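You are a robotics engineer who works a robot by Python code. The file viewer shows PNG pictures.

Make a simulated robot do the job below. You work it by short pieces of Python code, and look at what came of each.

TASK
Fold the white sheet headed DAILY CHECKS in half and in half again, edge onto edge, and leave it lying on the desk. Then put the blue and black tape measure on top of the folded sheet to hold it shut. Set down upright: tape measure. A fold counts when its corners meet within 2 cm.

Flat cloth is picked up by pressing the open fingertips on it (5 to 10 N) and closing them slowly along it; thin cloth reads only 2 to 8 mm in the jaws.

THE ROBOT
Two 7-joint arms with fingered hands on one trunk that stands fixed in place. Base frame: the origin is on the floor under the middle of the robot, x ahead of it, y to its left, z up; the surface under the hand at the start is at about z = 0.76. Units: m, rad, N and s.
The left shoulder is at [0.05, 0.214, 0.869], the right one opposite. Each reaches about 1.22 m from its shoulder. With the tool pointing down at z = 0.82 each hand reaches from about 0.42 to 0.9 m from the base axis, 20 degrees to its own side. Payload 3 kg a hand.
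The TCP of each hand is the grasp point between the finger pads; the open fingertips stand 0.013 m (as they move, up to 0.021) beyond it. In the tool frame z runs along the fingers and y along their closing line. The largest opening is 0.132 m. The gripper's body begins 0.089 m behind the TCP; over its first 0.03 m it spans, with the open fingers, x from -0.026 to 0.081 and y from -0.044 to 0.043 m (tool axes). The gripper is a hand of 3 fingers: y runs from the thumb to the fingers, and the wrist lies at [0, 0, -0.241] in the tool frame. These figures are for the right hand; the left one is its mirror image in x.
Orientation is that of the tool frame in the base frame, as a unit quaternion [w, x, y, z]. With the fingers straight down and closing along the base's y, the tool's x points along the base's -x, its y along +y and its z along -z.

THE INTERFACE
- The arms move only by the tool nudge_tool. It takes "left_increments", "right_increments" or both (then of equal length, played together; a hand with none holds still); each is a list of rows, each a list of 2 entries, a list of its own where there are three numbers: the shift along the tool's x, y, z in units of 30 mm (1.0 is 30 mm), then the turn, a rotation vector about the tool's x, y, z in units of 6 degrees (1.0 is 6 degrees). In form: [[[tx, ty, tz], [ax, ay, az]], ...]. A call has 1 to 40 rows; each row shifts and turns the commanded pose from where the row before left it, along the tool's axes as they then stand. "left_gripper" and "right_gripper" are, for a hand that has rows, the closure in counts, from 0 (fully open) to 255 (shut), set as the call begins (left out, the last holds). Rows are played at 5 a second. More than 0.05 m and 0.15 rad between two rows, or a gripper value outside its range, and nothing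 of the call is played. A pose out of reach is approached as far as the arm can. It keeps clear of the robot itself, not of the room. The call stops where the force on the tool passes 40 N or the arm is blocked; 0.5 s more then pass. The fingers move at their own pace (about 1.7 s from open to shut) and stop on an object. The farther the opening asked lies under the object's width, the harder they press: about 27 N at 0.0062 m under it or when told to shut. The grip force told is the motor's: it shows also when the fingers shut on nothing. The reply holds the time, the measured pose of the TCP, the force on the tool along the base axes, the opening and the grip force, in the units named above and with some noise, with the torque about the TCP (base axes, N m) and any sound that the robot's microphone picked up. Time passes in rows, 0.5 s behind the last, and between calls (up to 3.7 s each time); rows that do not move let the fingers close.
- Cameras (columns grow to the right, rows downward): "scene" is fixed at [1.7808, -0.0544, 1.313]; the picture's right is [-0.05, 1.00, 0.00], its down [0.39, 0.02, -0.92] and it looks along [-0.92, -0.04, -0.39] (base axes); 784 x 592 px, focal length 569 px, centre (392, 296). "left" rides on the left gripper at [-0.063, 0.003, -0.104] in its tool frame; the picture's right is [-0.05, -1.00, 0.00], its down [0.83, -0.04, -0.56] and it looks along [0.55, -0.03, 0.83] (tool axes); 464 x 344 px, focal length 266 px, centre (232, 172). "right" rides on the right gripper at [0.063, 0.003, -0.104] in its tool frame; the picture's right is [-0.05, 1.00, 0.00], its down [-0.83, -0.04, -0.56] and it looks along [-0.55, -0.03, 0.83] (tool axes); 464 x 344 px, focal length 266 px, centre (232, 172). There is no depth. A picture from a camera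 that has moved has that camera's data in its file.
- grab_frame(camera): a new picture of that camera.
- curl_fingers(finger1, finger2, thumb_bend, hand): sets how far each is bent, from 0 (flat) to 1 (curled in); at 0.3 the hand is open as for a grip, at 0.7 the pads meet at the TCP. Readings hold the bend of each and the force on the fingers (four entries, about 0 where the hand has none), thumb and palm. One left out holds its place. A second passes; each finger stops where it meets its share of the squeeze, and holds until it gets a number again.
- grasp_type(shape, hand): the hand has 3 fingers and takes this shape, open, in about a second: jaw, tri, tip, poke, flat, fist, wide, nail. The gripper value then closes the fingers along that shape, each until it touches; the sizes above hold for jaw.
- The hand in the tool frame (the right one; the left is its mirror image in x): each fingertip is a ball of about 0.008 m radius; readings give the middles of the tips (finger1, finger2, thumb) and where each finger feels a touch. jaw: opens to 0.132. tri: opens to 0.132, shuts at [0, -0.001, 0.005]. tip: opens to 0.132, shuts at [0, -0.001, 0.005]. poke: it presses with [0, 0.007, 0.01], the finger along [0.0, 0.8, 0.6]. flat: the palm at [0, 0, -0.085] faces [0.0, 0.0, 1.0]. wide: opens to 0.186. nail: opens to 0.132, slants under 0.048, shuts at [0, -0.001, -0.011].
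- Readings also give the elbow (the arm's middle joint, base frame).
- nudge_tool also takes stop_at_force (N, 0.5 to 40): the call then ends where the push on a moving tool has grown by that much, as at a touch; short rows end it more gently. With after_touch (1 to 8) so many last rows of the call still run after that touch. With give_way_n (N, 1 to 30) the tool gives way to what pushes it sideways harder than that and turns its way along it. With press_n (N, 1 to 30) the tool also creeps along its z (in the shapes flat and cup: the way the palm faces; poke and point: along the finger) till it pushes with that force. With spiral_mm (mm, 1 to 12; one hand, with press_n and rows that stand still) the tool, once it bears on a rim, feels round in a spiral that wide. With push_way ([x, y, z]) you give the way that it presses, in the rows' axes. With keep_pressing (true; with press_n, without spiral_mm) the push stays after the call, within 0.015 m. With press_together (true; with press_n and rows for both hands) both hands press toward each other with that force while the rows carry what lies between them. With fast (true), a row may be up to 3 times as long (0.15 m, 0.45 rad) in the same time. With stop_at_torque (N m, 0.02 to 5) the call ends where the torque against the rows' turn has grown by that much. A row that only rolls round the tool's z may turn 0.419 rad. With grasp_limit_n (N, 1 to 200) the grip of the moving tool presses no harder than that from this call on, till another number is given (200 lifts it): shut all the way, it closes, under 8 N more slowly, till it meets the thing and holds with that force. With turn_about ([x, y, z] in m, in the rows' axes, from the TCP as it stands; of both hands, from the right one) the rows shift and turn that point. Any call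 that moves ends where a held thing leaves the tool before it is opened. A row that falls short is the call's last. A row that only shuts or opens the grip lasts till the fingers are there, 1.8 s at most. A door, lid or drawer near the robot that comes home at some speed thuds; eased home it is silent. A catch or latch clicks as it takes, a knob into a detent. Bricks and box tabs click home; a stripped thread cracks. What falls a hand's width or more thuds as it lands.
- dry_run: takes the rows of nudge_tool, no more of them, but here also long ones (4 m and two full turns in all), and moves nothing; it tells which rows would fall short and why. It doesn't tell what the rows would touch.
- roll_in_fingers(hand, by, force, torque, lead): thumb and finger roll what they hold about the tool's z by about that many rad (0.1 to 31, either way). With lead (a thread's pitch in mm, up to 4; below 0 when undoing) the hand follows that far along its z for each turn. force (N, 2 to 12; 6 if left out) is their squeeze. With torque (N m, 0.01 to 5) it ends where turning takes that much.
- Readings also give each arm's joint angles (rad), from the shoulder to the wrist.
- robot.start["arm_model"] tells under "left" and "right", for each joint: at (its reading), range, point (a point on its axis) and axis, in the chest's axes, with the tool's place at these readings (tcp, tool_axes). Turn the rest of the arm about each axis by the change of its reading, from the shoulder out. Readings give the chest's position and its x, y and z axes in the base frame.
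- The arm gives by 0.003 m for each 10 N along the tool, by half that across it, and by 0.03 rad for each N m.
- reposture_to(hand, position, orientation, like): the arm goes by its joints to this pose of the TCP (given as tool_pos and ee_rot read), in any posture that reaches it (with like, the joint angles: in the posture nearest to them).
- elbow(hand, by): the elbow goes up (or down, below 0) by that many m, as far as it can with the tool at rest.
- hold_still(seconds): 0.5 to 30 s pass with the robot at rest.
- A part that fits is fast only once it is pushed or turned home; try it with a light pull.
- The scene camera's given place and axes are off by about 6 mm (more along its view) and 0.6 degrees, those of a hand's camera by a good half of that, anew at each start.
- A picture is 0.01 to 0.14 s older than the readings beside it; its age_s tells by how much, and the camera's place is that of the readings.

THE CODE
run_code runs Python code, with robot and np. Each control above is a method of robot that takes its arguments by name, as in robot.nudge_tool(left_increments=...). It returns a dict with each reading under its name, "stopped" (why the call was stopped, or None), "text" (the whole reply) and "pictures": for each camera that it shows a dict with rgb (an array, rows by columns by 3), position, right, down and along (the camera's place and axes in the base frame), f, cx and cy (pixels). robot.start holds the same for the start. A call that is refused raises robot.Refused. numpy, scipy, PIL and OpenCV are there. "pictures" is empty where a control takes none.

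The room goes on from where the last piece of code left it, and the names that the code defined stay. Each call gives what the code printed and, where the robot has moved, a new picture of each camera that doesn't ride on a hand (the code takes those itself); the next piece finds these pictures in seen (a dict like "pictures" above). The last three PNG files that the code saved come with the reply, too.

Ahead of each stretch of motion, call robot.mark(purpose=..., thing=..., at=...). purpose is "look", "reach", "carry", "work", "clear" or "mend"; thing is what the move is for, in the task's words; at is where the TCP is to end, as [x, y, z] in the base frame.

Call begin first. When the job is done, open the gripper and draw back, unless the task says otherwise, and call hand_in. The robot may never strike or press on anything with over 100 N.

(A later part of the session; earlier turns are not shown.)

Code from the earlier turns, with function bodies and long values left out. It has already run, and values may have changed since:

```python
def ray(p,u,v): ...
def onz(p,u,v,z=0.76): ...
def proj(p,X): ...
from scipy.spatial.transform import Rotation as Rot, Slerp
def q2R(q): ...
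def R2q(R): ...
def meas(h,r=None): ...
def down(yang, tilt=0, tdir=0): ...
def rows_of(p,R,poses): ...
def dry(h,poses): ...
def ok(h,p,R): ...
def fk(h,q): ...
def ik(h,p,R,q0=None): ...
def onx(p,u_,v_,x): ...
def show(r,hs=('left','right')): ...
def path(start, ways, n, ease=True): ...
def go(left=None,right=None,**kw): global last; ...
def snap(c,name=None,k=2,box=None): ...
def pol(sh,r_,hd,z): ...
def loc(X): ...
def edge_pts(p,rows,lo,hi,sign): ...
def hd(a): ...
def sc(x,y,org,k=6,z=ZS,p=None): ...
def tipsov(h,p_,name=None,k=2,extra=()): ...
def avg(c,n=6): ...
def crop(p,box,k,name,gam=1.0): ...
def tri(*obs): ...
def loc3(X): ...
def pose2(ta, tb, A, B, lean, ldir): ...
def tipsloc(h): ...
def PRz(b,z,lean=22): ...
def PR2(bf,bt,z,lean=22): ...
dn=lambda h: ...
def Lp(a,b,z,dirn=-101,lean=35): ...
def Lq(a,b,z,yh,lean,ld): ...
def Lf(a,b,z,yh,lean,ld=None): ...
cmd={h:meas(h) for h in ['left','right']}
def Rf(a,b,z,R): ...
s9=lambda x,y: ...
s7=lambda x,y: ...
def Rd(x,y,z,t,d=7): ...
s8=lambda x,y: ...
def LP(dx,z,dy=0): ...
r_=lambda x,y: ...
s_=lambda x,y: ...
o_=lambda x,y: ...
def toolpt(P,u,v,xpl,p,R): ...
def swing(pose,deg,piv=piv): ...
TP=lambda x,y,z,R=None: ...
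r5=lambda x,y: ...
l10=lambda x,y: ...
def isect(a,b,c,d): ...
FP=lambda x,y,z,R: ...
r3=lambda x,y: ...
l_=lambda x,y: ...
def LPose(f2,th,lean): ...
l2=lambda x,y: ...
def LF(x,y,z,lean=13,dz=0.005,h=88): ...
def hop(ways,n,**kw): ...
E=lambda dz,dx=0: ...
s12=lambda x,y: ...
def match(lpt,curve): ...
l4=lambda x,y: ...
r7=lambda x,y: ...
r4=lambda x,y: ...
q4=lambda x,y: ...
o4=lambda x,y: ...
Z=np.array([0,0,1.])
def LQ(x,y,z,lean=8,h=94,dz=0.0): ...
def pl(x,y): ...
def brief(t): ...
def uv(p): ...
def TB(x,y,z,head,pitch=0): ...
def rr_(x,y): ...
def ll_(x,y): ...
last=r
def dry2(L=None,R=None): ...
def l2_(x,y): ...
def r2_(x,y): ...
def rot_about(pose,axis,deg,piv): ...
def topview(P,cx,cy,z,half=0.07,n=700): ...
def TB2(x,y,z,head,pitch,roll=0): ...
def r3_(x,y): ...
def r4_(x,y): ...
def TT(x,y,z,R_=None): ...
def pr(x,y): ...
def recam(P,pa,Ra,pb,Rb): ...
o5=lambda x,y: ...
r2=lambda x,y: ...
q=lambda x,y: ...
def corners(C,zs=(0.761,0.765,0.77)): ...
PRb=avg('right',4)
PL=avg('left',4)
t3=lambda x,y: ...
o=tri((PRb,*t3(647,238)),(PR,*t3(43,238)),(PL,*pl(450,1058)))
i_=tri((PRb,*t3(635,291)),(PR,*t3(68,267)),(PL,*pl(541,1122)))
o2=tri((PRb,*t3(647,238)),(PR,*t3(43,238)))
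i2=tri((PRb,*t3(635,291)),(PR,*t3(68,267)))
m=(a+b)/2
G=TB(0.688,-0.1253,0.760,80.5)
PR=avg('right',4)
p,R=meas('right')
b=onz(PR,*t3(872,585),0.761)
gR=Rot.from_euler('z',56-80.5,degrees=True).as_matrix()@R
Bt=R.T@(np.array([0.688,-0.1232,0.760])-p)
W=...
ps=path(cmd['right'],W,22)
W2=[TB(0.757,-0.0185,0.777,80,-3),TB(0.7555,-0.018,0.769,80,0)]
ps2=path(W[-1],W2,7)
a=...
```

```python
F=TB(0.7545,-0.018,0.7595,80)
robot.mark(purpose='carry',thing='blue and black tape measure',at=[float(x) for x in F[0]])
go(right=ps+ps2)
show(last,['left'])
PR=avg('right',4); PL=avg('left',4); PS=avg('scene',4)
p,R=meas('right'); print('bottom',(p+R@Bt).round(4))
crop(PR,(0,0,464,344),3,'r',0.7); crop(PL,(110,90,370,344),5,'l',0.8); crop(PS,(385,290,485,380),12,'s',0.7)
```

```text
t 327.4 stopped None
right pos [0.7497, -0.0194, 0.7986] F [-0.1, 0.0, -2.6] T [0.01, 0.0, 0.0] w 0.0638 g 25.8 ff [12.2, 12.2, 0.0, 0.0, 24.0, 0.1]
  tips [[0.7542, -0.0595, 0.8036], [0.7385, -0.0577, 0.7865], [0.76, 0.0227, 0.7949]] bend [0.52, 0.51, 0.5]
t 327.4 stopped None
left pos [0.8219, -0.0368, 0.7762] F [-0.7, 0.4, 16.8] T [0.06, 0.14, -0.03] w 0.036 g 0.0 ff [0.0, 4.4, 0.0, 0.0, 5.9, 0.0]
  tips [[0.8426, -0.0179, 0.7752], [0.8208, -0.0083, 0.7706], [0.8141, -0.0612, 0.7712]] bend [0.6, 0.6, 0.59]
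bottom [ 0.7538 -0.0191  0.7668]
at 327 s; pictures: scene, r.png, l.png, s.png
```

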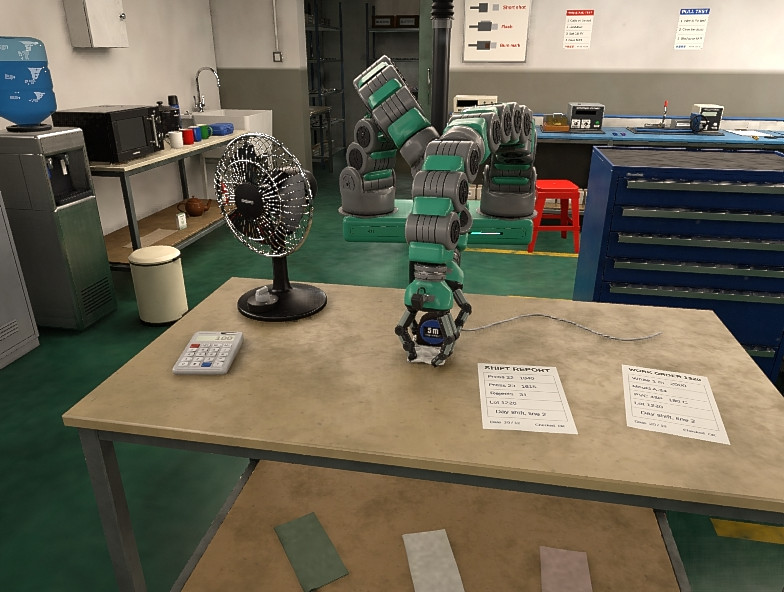

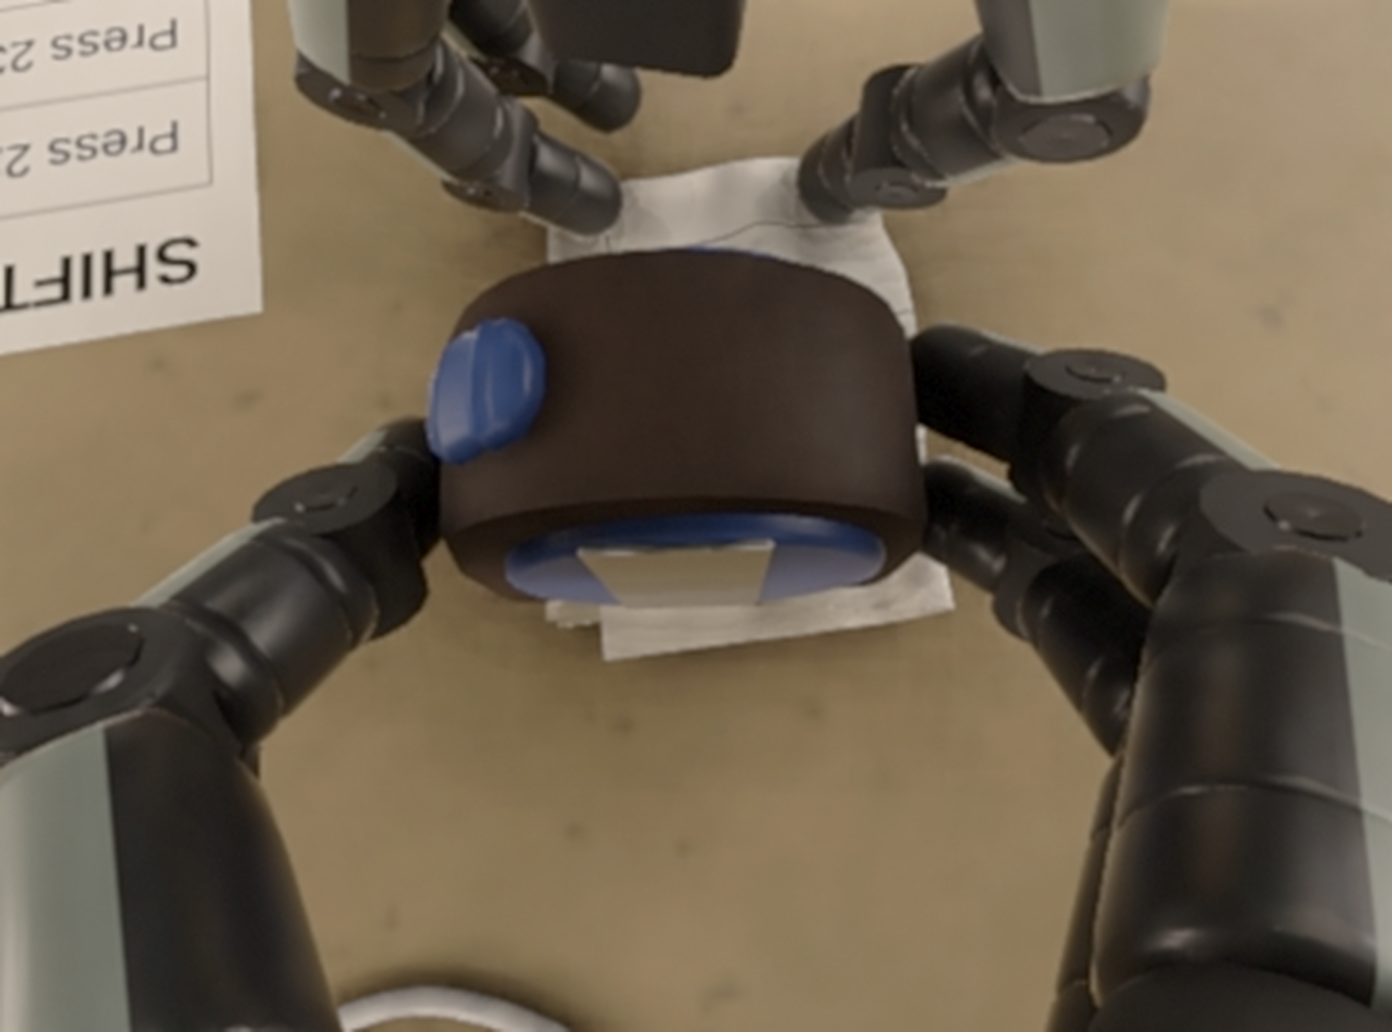

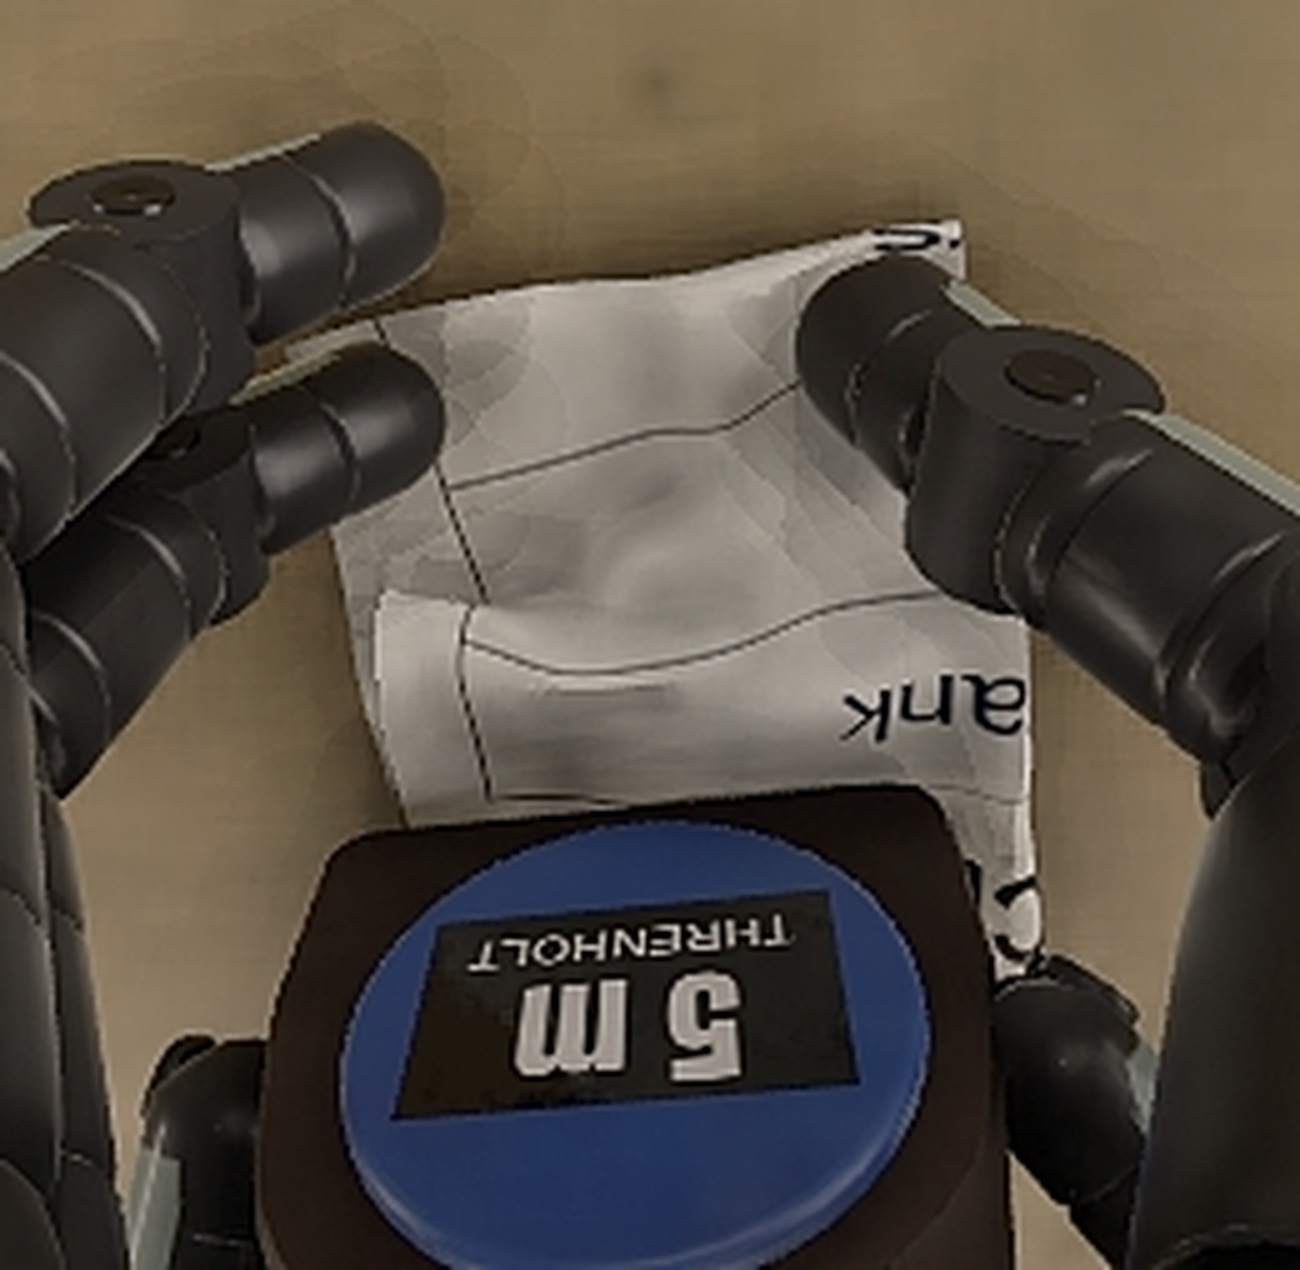

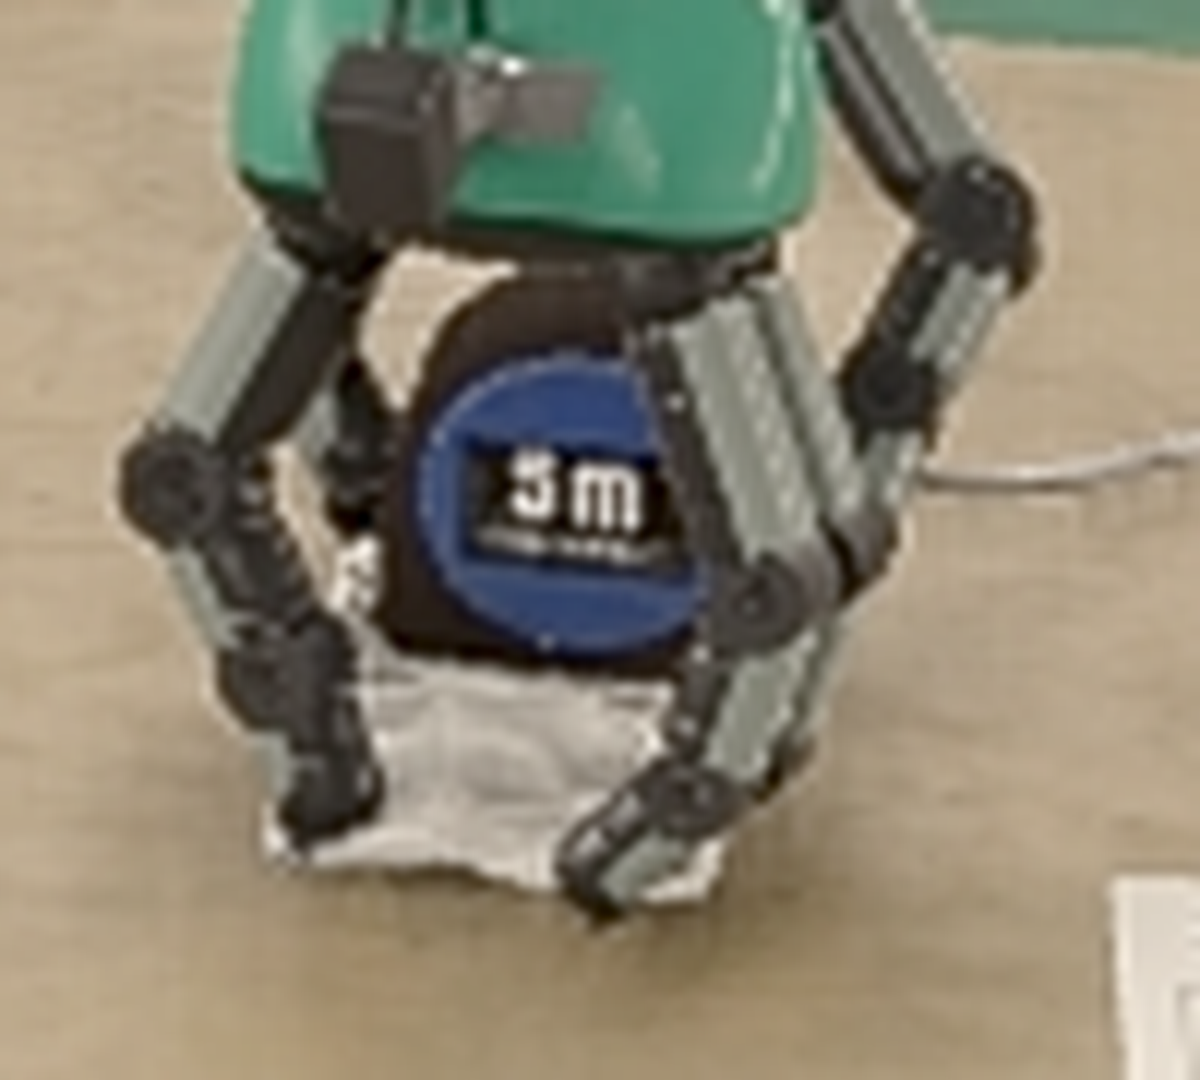

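```python
for k,v in {'inner':(604,660),'foot':(547,620),'crease':(953,608)}.items(): print(k,[onz(PR,*t3(*v),z).round(4).tolist() for z in (0.761,0.766)])
F=TB(0.7555,-0.0195,0.7605,80)
go(right=path(cmd['right'],[F],6,ease=False)+[F],stop_at_force=5)
p,R=meas('right'); print('bottom',(p+R@Bt).round(4))
PR=avg('right',4); PL=avg('left',4)
crop(PR,(140,160,340,240),7,'r',0.7); crop(PL,(110,90,370,344),5,'l',0.8)
```

```text
inner [[0.7286, 0.0054, 0.761], [0.7282, 0.0048, 0.766]]
foot [[0.7383, 0.0149, 0.761], [0.7376, 0.0139, 0.766]]
crease [[0.7245, -0.0617, 0.761], [0.7243, -0.0602, 0.766]]
t 329.3 stopped stopped in row 7 (right hand): the force on the tool changed by as much as was asked; the commanded pose now lies on the row's line, as far along as the tool got
right pos [0.7475, -0.0195, 0.7931] F [-1.0, 1.2, 1.5] T [0.03, 0.0, -0.01] w 0.0638 g 25.7 ff [12.4, 12.3, 0.1, 0.1, 24.9, 0.1]
  tips [[0.7521, -0.0596, 0.7982], [0.7363, -0.0578, 0.7811], [0.7577, 0.0226, 0.7893]] bend [0.52, 0.51, 0.5]
bottom [ 0.7514 -0.0192  0.7613]
at 329 s; pictures: scene, r.png, l.png
```

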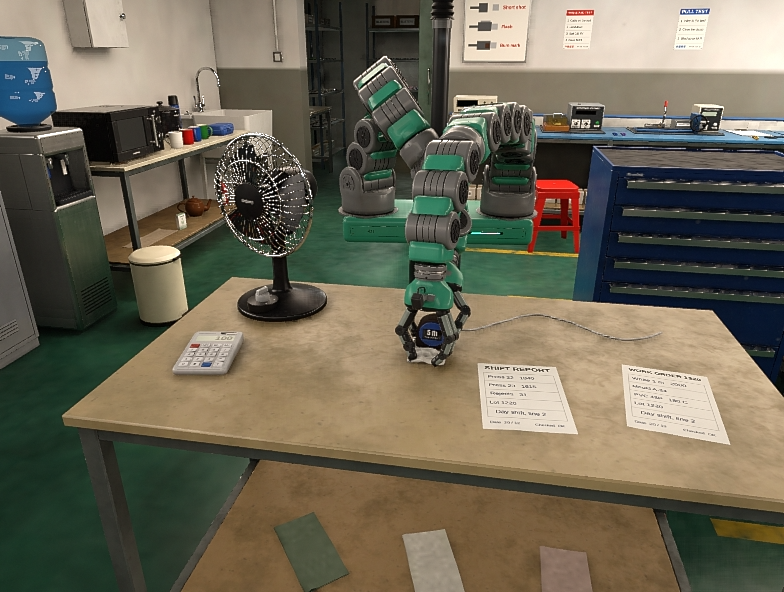

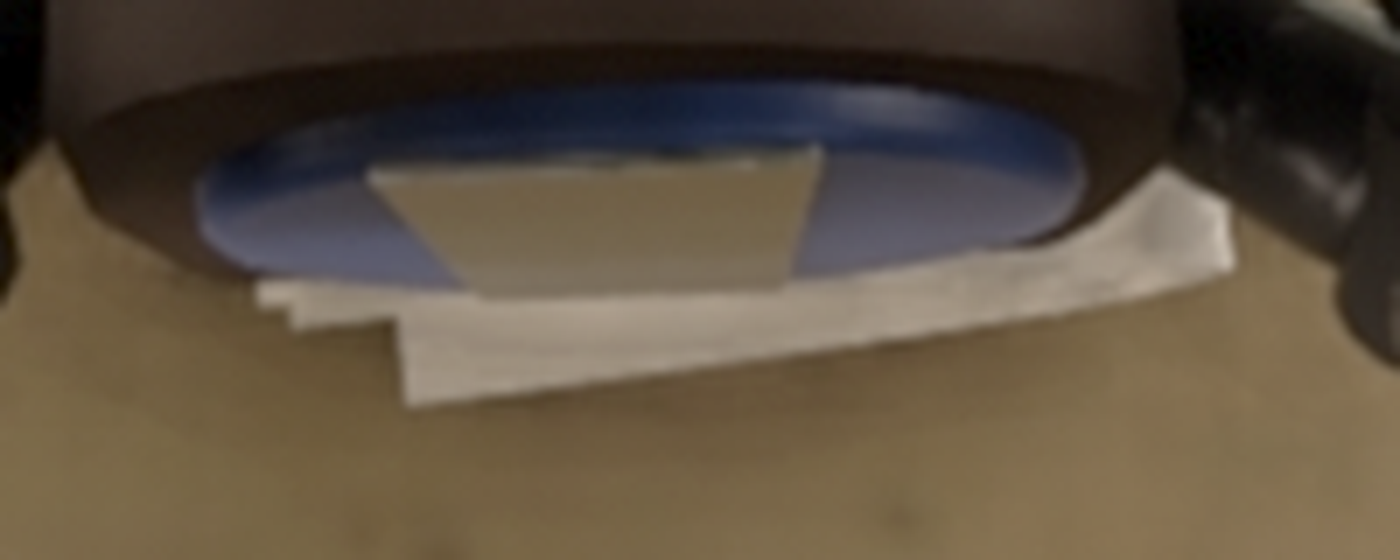

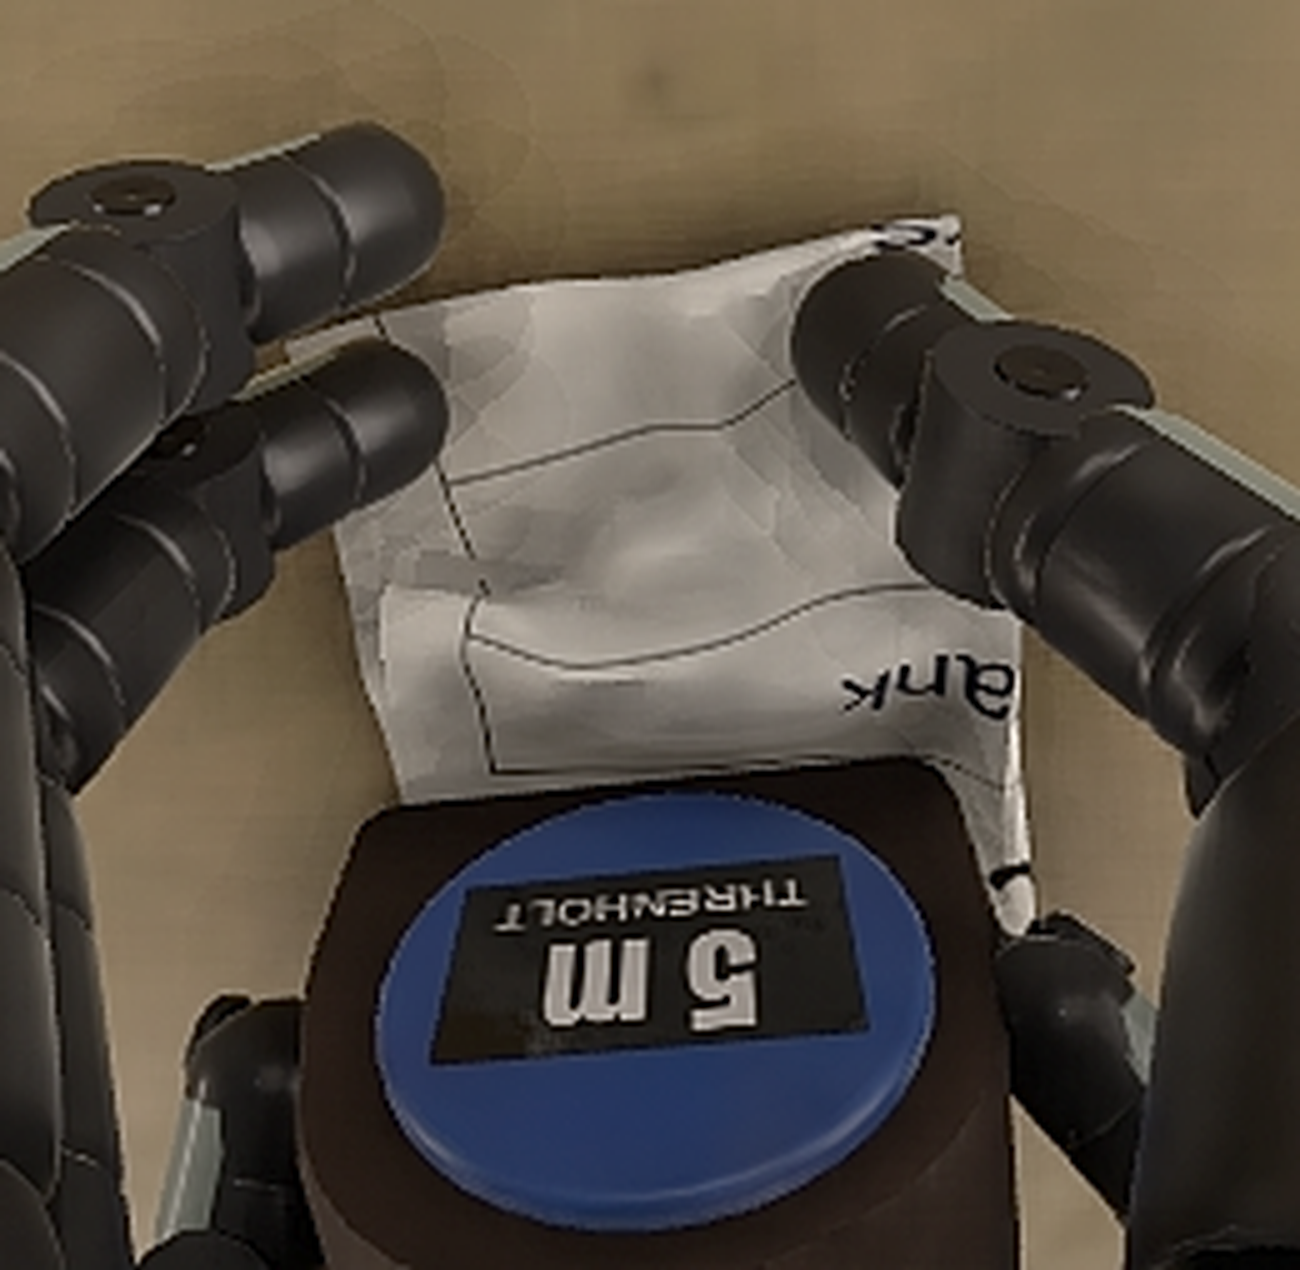

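```python
q7=lambda x,y:(140+x/7,160+y/7)
for k,v in {'inner':(407,408),'leaf':(294,330),'foot':(257,305),'crease':(1236,272)}.items(): print(k,[onz(PR,*q7(*v),z).round(4).tolist() for z in (0.761,0.766)])
PRc=PR; PLc=PL
p,R=meas('right'); cmd['right']=(p,R)
e=(np.array([0.60,-0.015,0.865]),down(-100,52,-8))
ps=[(p,R)]*3+path((p,R),[(p-0.035*hd(-10)+np.array([0,0,0.012]),R),(p-0.085*hd(-10)+np.array([0,0,0.035]),R)],9)
print(brief(dry('right',ps)))
robot.mark(purpose='clear',thing='blue and black tape measure',at=[float(x) for x in ps[-1][0]])
go(right=ps,right_gripper=45)
PR=avg('right',6); PL=avg('left',4)
crop(PR,(0,0,464,344),3,'r',0.7); crop(PL,(110,90,370,344),5,'l',0.8)
```

```text
inner [[0.7284, 0.0035, 0.761], [0.728, 0.0028, 0.766]]
leaf [[0.7363, 0.0113, 0.761], [0.7356, 0.0103, 0.766]]
foot [[0.7389, 0.0139, 0.761], [0.7381, 0.0128, 0.766]]
crease [[0.7253, -0.0631, 0.761], [0.725, -0.0615, 0.766]]
ok
t 333.5 stopped None
right pos [0.6639, -0.0058, 0.8295] F [0.2, 0.0, 0.4] T [0.0, 0.0, 0.02] w 0.1073 g 0.0 ff [0.1, 0.0, 0.0, 0.0, 0.1, 0.0]
  tips [[0.6657, -0.0691, 0.8344], [0.6497, -0.0666, 0.8175], [0.6777, 0.0566, 0.8264]] bend [0.37, 0.37, 0.38]
at 334 s; pictures: scene, r.png, l.png
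```

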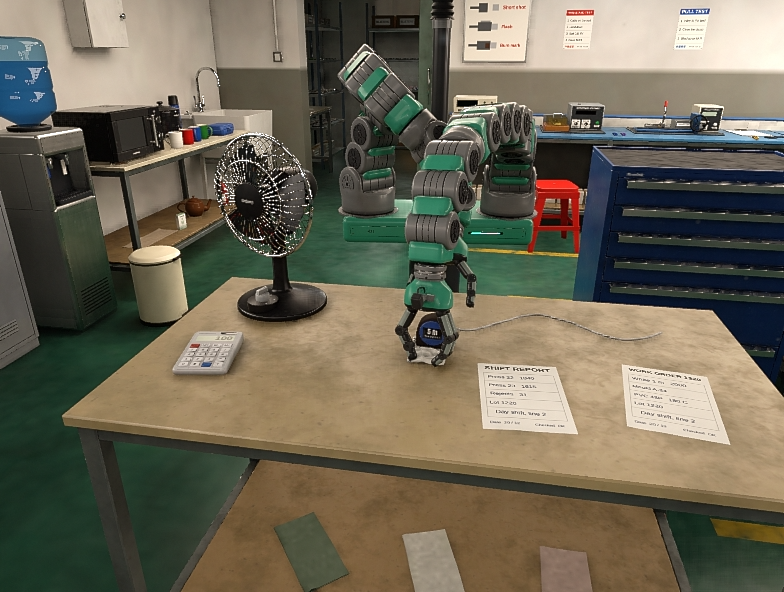

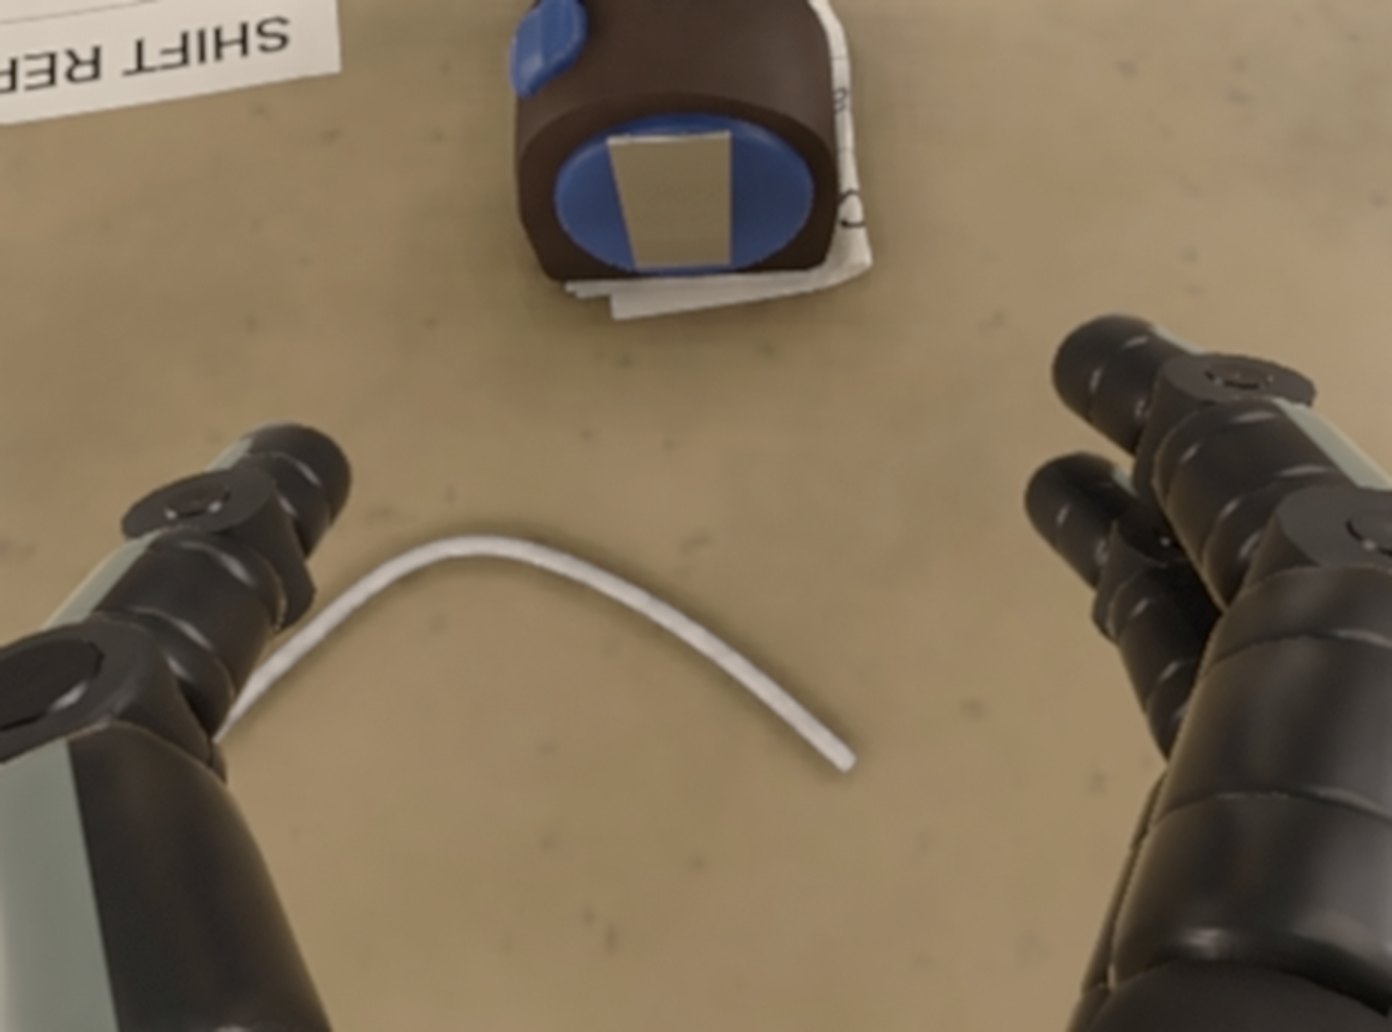

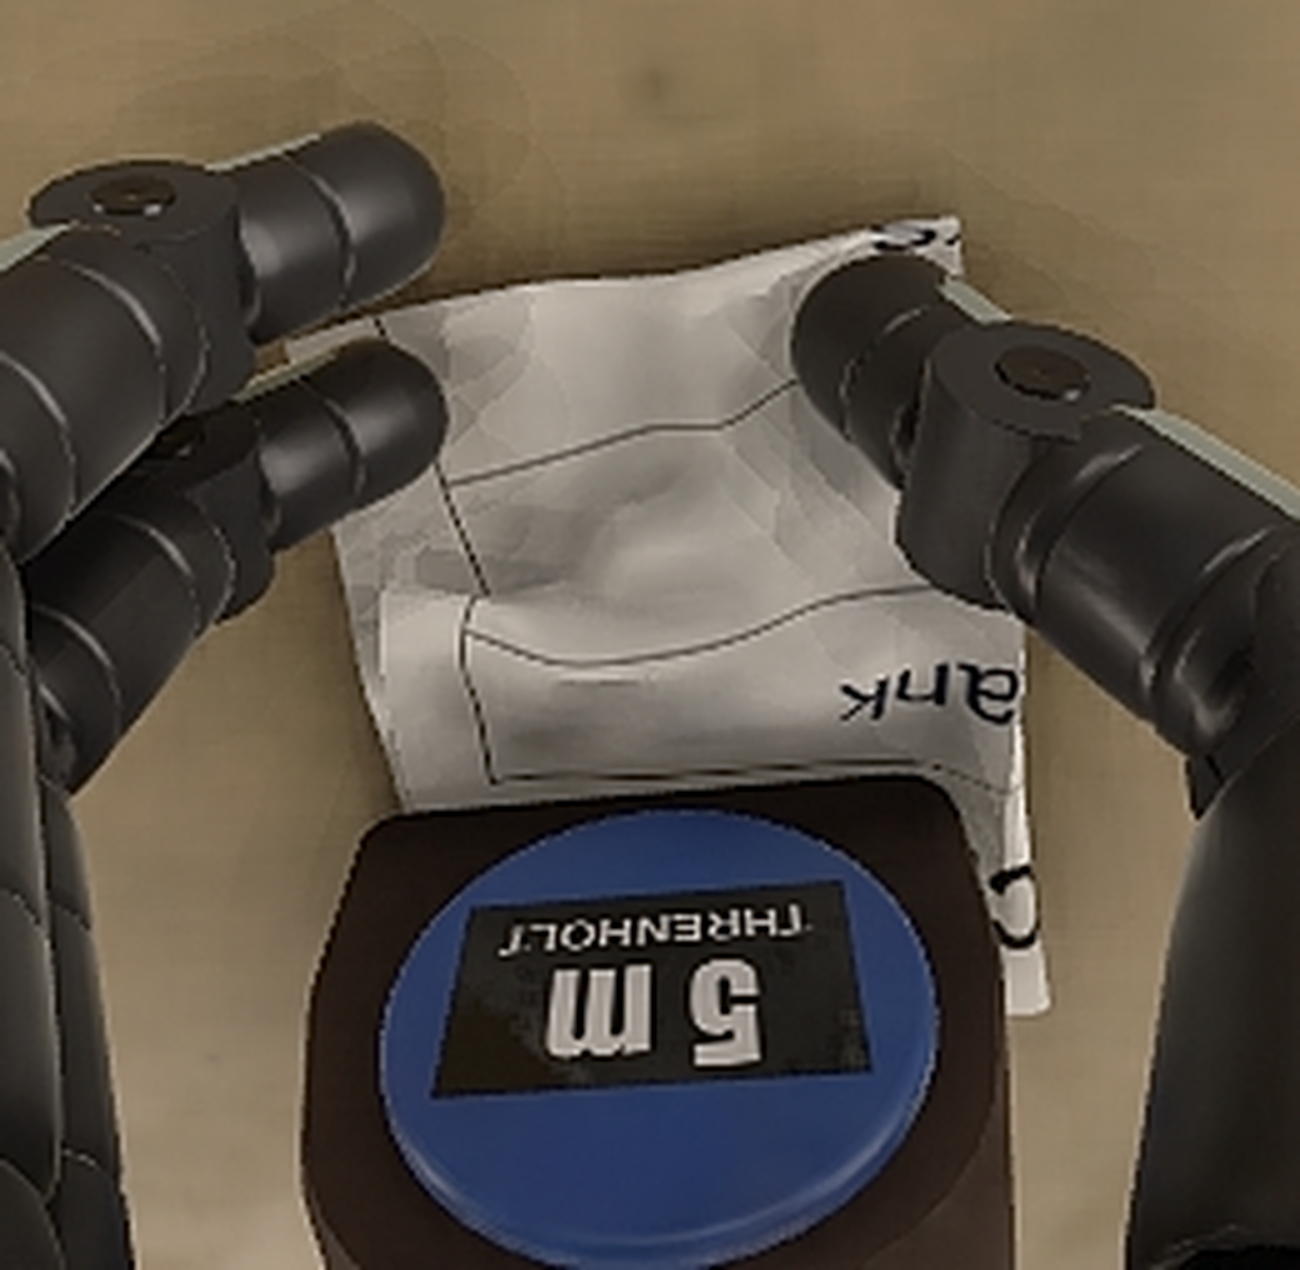

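```python
PRd=avg('right',10); PLd=avg('left',6)
crop(PRd,(170,70,300,115),10,'r',0.7)
crop(PLd,(170,200,250,270),14,'l',0.7)
# free state: junction and outer corner from the same views
j=tri((PRb,190+476/8,55+268/8),(PLc,*pl(488,824)))
oc=tri((PRb,190+207/8,55+193/8),(PLc,*pl(450,1058)))
ic=tri((PRb,190+171/8,55+338/8),(PLc,*pl(541,1122)))
print(j,oc,ic,np.linalg.norm(j[0]-oc[0]),np.linalg.norm(oc[0]-ic[0]))
for z in (0.761,0.763,0.765):
    print(z,'junction now',onz(PLd,*pl(494,780),z).round(4),'edge',onz(PLd,*pl(405,808),z).round(4),'tape corner',onz(PLd,*pl(372,825),z).round(4),onz(PLd,*pl(935,775),z).round(4))
```

```text
(array([ 0.7681, -0.004 ,  0.7675]), [array([-0.2,  2.2]), array([-2.8,  0.1])]) (array([0.7379, 0.0117, 0.7694]), [array([-0.2,  3. ]), array([-3. ,  0.2])]) (array([0.7279, 0.003 , 0.772 ]), [array([0. , 2.9]), array([-2.9,  0. ])]) 0.03407322237450675 0.013497429098721307
0.761 junction now [ 0.7689 -0.0061  0.761 ] edge [0.7681 0.0056 0.761 ] tape corner [0.7669 0.0103 0.761 ] [ 0.7551 -0.0559  0.761 ]
0.763 junction now [ 0.7702 -0.0068  0.763 ] edge [0.7694 0.0047 0.763 ] tape corner [0.7683 0.0093 0.763 ] [ 0.7566 -0.0558  0.763 ]
0.765 junction now [ 0.7716 -0.0075  0.765 ] edge [0.7708 0.0038 0.765 ] tape corner [0.7696 0.0084 0.765 ] [ 0.7582 -0.0558  0.765 ]
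at 334 s; pictures: r.png, l.png
```

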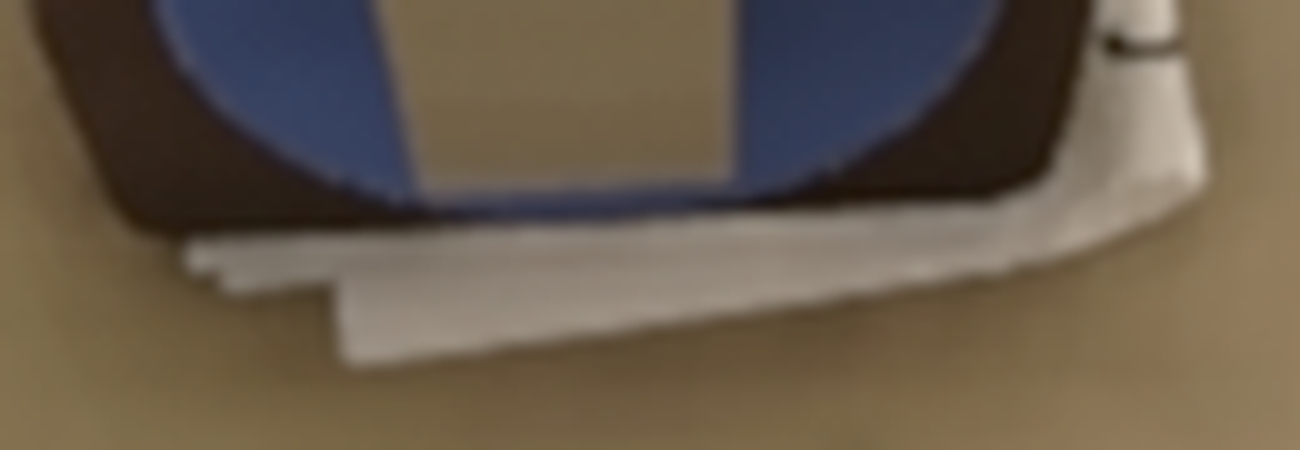

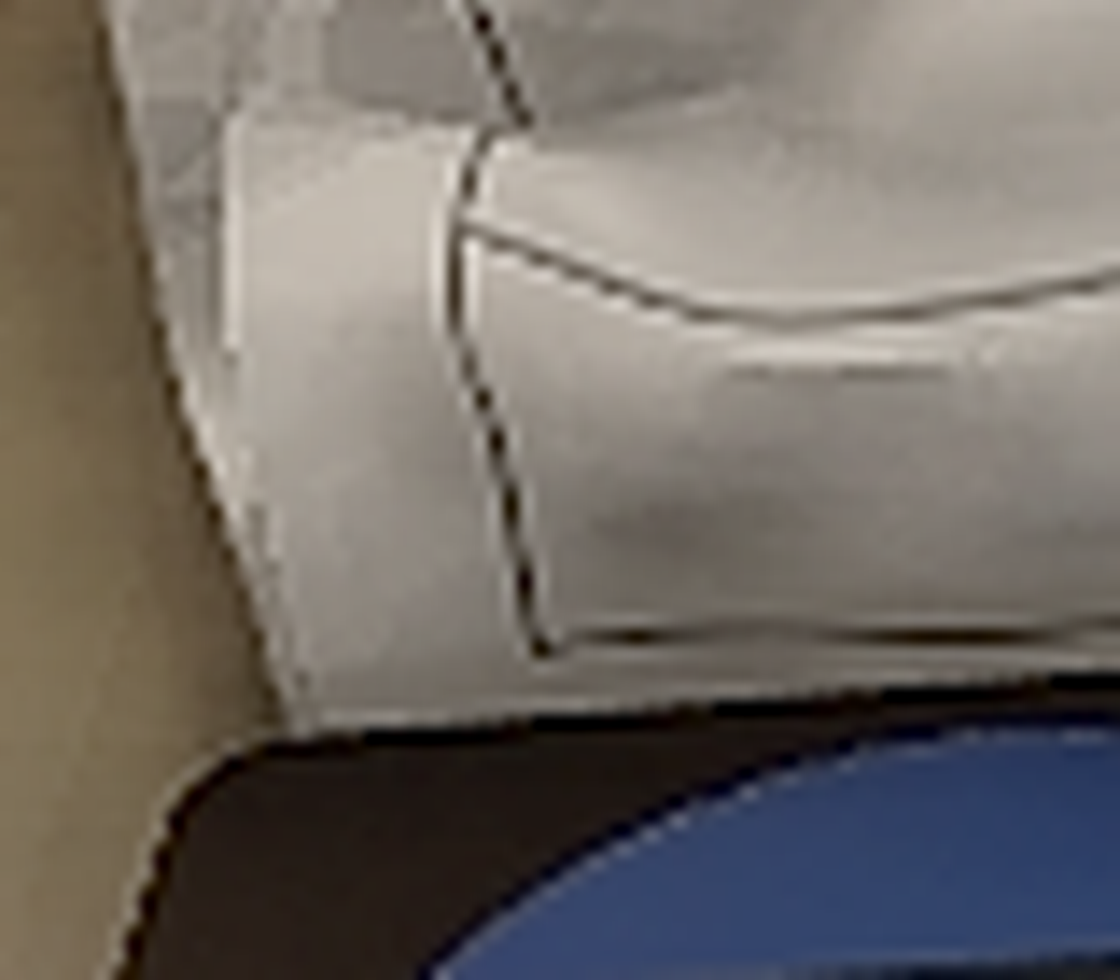

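```python
crop(PRc,(0,0,110,125),9,'r',0.8)
crop(PLd,(0,0,464,344),3,'l',0.8)
r10=lambda x,y:(170+x/10,70+y/10)
for k,v in {'inner':(345,367),'leaf':(222,296),'foot':(186,272),'crease':(1208,192),'tapeA':(135,238),'tapeB':(1000,200)}.items(): print(k,[onz(PRd,*r10(*v),z).round(4).tolist() for z in (0.761,0.764)])
print('inner tri',tri((PRd,*r10(345,367)),(PRc,*q7(407,408))))
print('crease tri',tri((PRd,*r10(1208,192)),(PLd,*pl(1050,1010))))
```

```text
inner [[0.7282, 0.0035, 0.761], [0.7267, 0.0033, 0.764]]
leaf [[0.736, 0.0115, 0.761], [0.7343, 0.0113, 0.764]]
foot [[0.7385, 0.0139, 0.761], [0.7368, 0.0136, 0.764]]
crease [[0.7282, -0.063, 0.761], [0.7266, -0.062, 0.764]]
tapeA [[0.7422, 0.0172, 0.761], [0.7404, 0.0169, 0.764]]
tapeB [[0.7309, -0.0476, 0.761], [0.7294, -0.0468, 0.764]]
inner tri (array([0.7284, 0.0035, 0.7607]), [array([-0., -0.]), array([0.1, 0. ])])
crease tri (array([ 0.7244, -0.061 ,  0.7682]), [array([ 0.5, -0.1]), array([-0.6, -0. ])])
at 334 s; pictures: r.png, l.png
```

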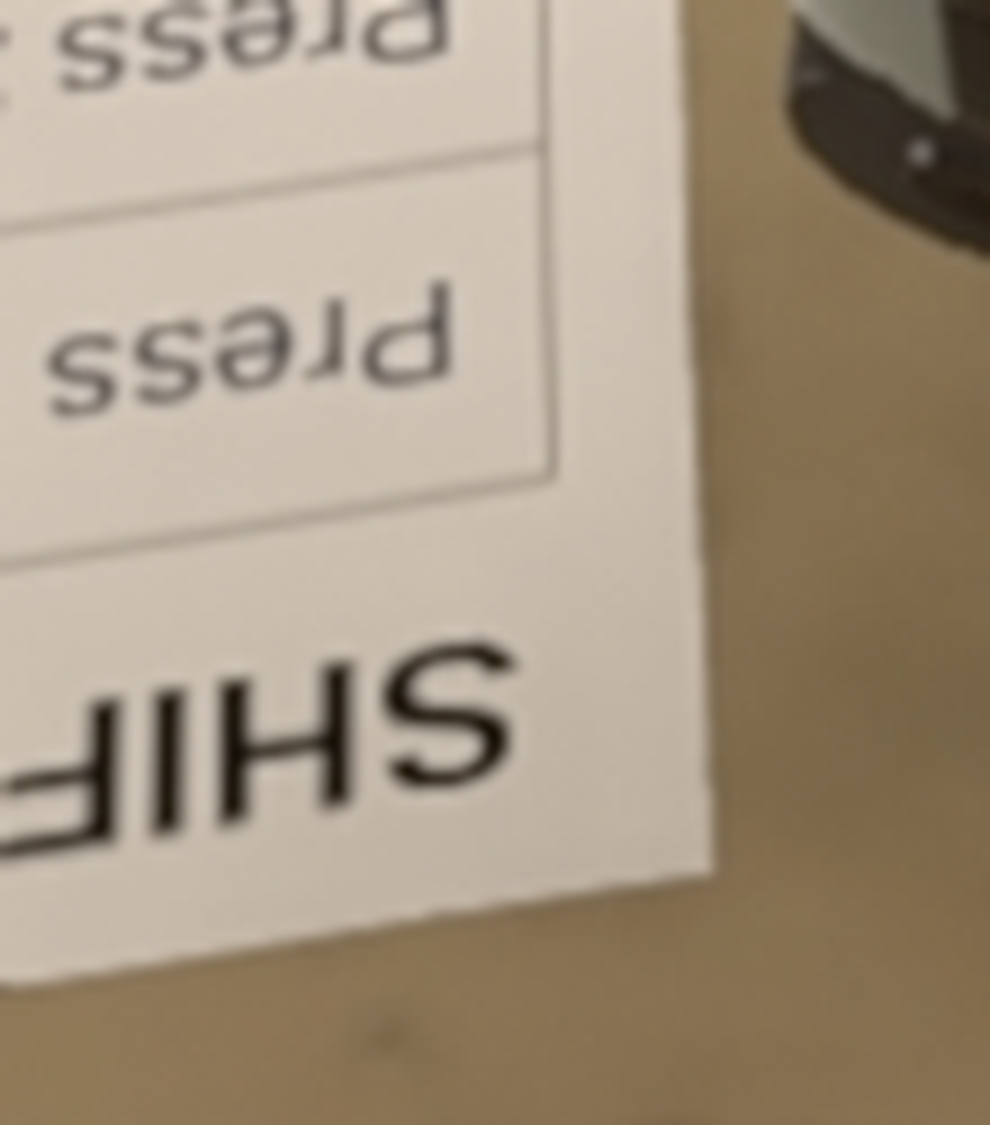

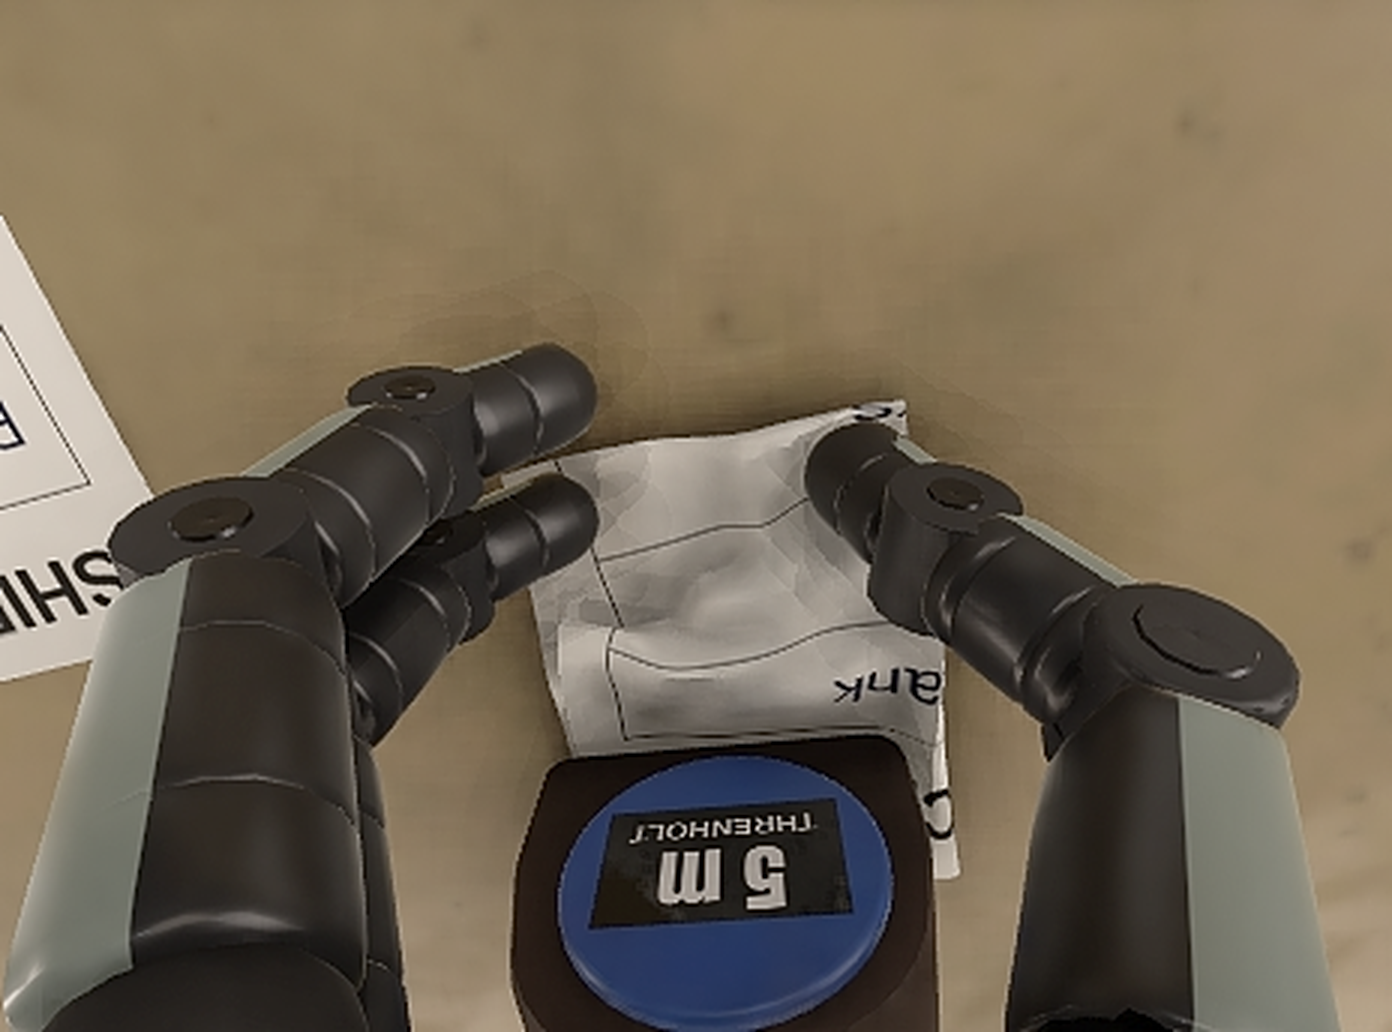

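```python
J=onz(PRc,553/9,478/9,0.7603); Cn=onz(PRc,714/9,873/9,0.7603); U=onz(PRc,543/9,150/9,0.7603)
u=(J-U)/np.linalg.norm(J-U); v=np.cross(Z,u)
print('L,m',(Cn-J)@u,(Cn-J)@v)
JL=onz(PLd,90/3,483/3,0.7603); print('junction SR right',J.round(4),'left',JL.round(4),'bias',(J-JL).round(4))
l14=lambda x,y:(170+x/14,200+y/14)
for z in (0.761,0.7625,0.764):
    j=onz(PLd,*l14(542,652),z); h2=onz(PLd,*pl(930,763),z); e=onz(PLd,*l14(305,722),z)
    print(z,'j',j.round(4),'header dir',np.degrees(np.arctan2(*(j-h2)[1::-1])).round(1),'edge',e.round(4),'foot edge',onz(PLd,*l14(290,722),0.7605).round(4))
```

```text
L,m 0.033562701727758555 0.010347472747871725
junction SR right [0.8511 0.0722 0.7603] left [0.8469 0.0683 0.7603] bias [0.0042 0.0038 0.    ]
0.761 j [ 0.7685 -0.0059  0.761 ] header dir 76.8 edge [0.768  0.0051 0.761 ] foot edge [0.7678 0.0059 0.7605]
0.7625 j [ 0.7695 -0.0064  0.7625] header dir 76.8 edge [0.769  0.0044 0.7625] foot edge [0.7678 0.0059 0.7605]
0.764 j [ 0.7705 -0.007   0.764 ] header dir 76.8 edge [0.77   0.0038 0.764 ] foot edge [0.7678 0.0059 0.7605]
at 334 s; pictures: none, as the robot has not moved
```

```python
p,R=meas('left'); sL=(p+np.array([0,0,-0.004]),R)
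V=(np.array([0.765,0.085,0.818]),down(140,0,0))
wl1=[(p+np.array([0.001,0,0.014]),R),(np.array([0.822,-0.020,0.825]),down(72,11,-9))]
wl2=[(np.array([0.812,0.020,0.850]),down(90,8,-9)),(np.array([0.785,0.070,0.838]),down(122,3,-9)),V]
psL=path(sL,wl1+wl2,24)
kL=int(np.argmin([np.linalg.norm(a[0]-wl1[-1][0]) for a in psL]))
eR=(np.array([0.59,-0.05,0.87]),down(-100,52,-8))
psR=path(cmd['right'],[eR],24)
old=cmd['left']; cmd['left']=sL
print(kL,brief(dry2(psL,psR)))
cmd['left']=old
for a in psL[::2]:
    th=a[0]+a[1]@np.array([0,-0.075,0.004]); f2=a[0]+a[1]@np.array([0.012,0.074,0.005])
    print(a[0].round(3),'open thumb',th.round(3),'f',f2.round(3))
```

```text
4 ok
[ 0.822 -0.038  0.781] open thumb [ 0.797 -0.108  0.773] f [0.838 0.036 0.777]
[ 0.823 -0.034  0.804] open thumb [ 0.798 -0.105  0.797] f [0.837 0.04  0.8  ]
[ 0.822 -0.017  0.828] open thumb [ 0.801 -0.089  0.822] f [0.833 0.057 0.822]
[ 0.819 -0.001  0.841] open thumb [ 0.807 -0.075  0.837] f [0.82  0.074 0.835]
[0.813 0.016 0.85 ] open thumb [ 0.811 -0.059  0.847] f [0.805 0.09  0.842]
[0.808 0.032 0.849] open thumb [ 0.816 -0.043  0.848] f [0.788 0.104 0.841]
[0.801 0.046 0.847] open thumb [ 0.82  -0.026  0.845] f [0.771 0.115 0.838]
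[0.793 0.059 0.843] open thumb [ 0.823 -0.01   0.842] f [0.754 0.122 0.834]
[0.786 0.069 0.839] open thumb [0.825 0.005 0.837] f [0.738 0.126 0.83 ]
[0.779 0.076 0.833] open thumb [0.825 0.017 0.831] f [0.724 0.127 0.826]
[0.772 0.081 0.826] open thumb [0.824 0.027 0.823] f [0.712 0.126 0.82 ]
[0.767 0.084 0.82 ] open thumb [0.823 0.034 0.816] f [0.704 0.124 0.815]
at 334 s; pictures: scene
```

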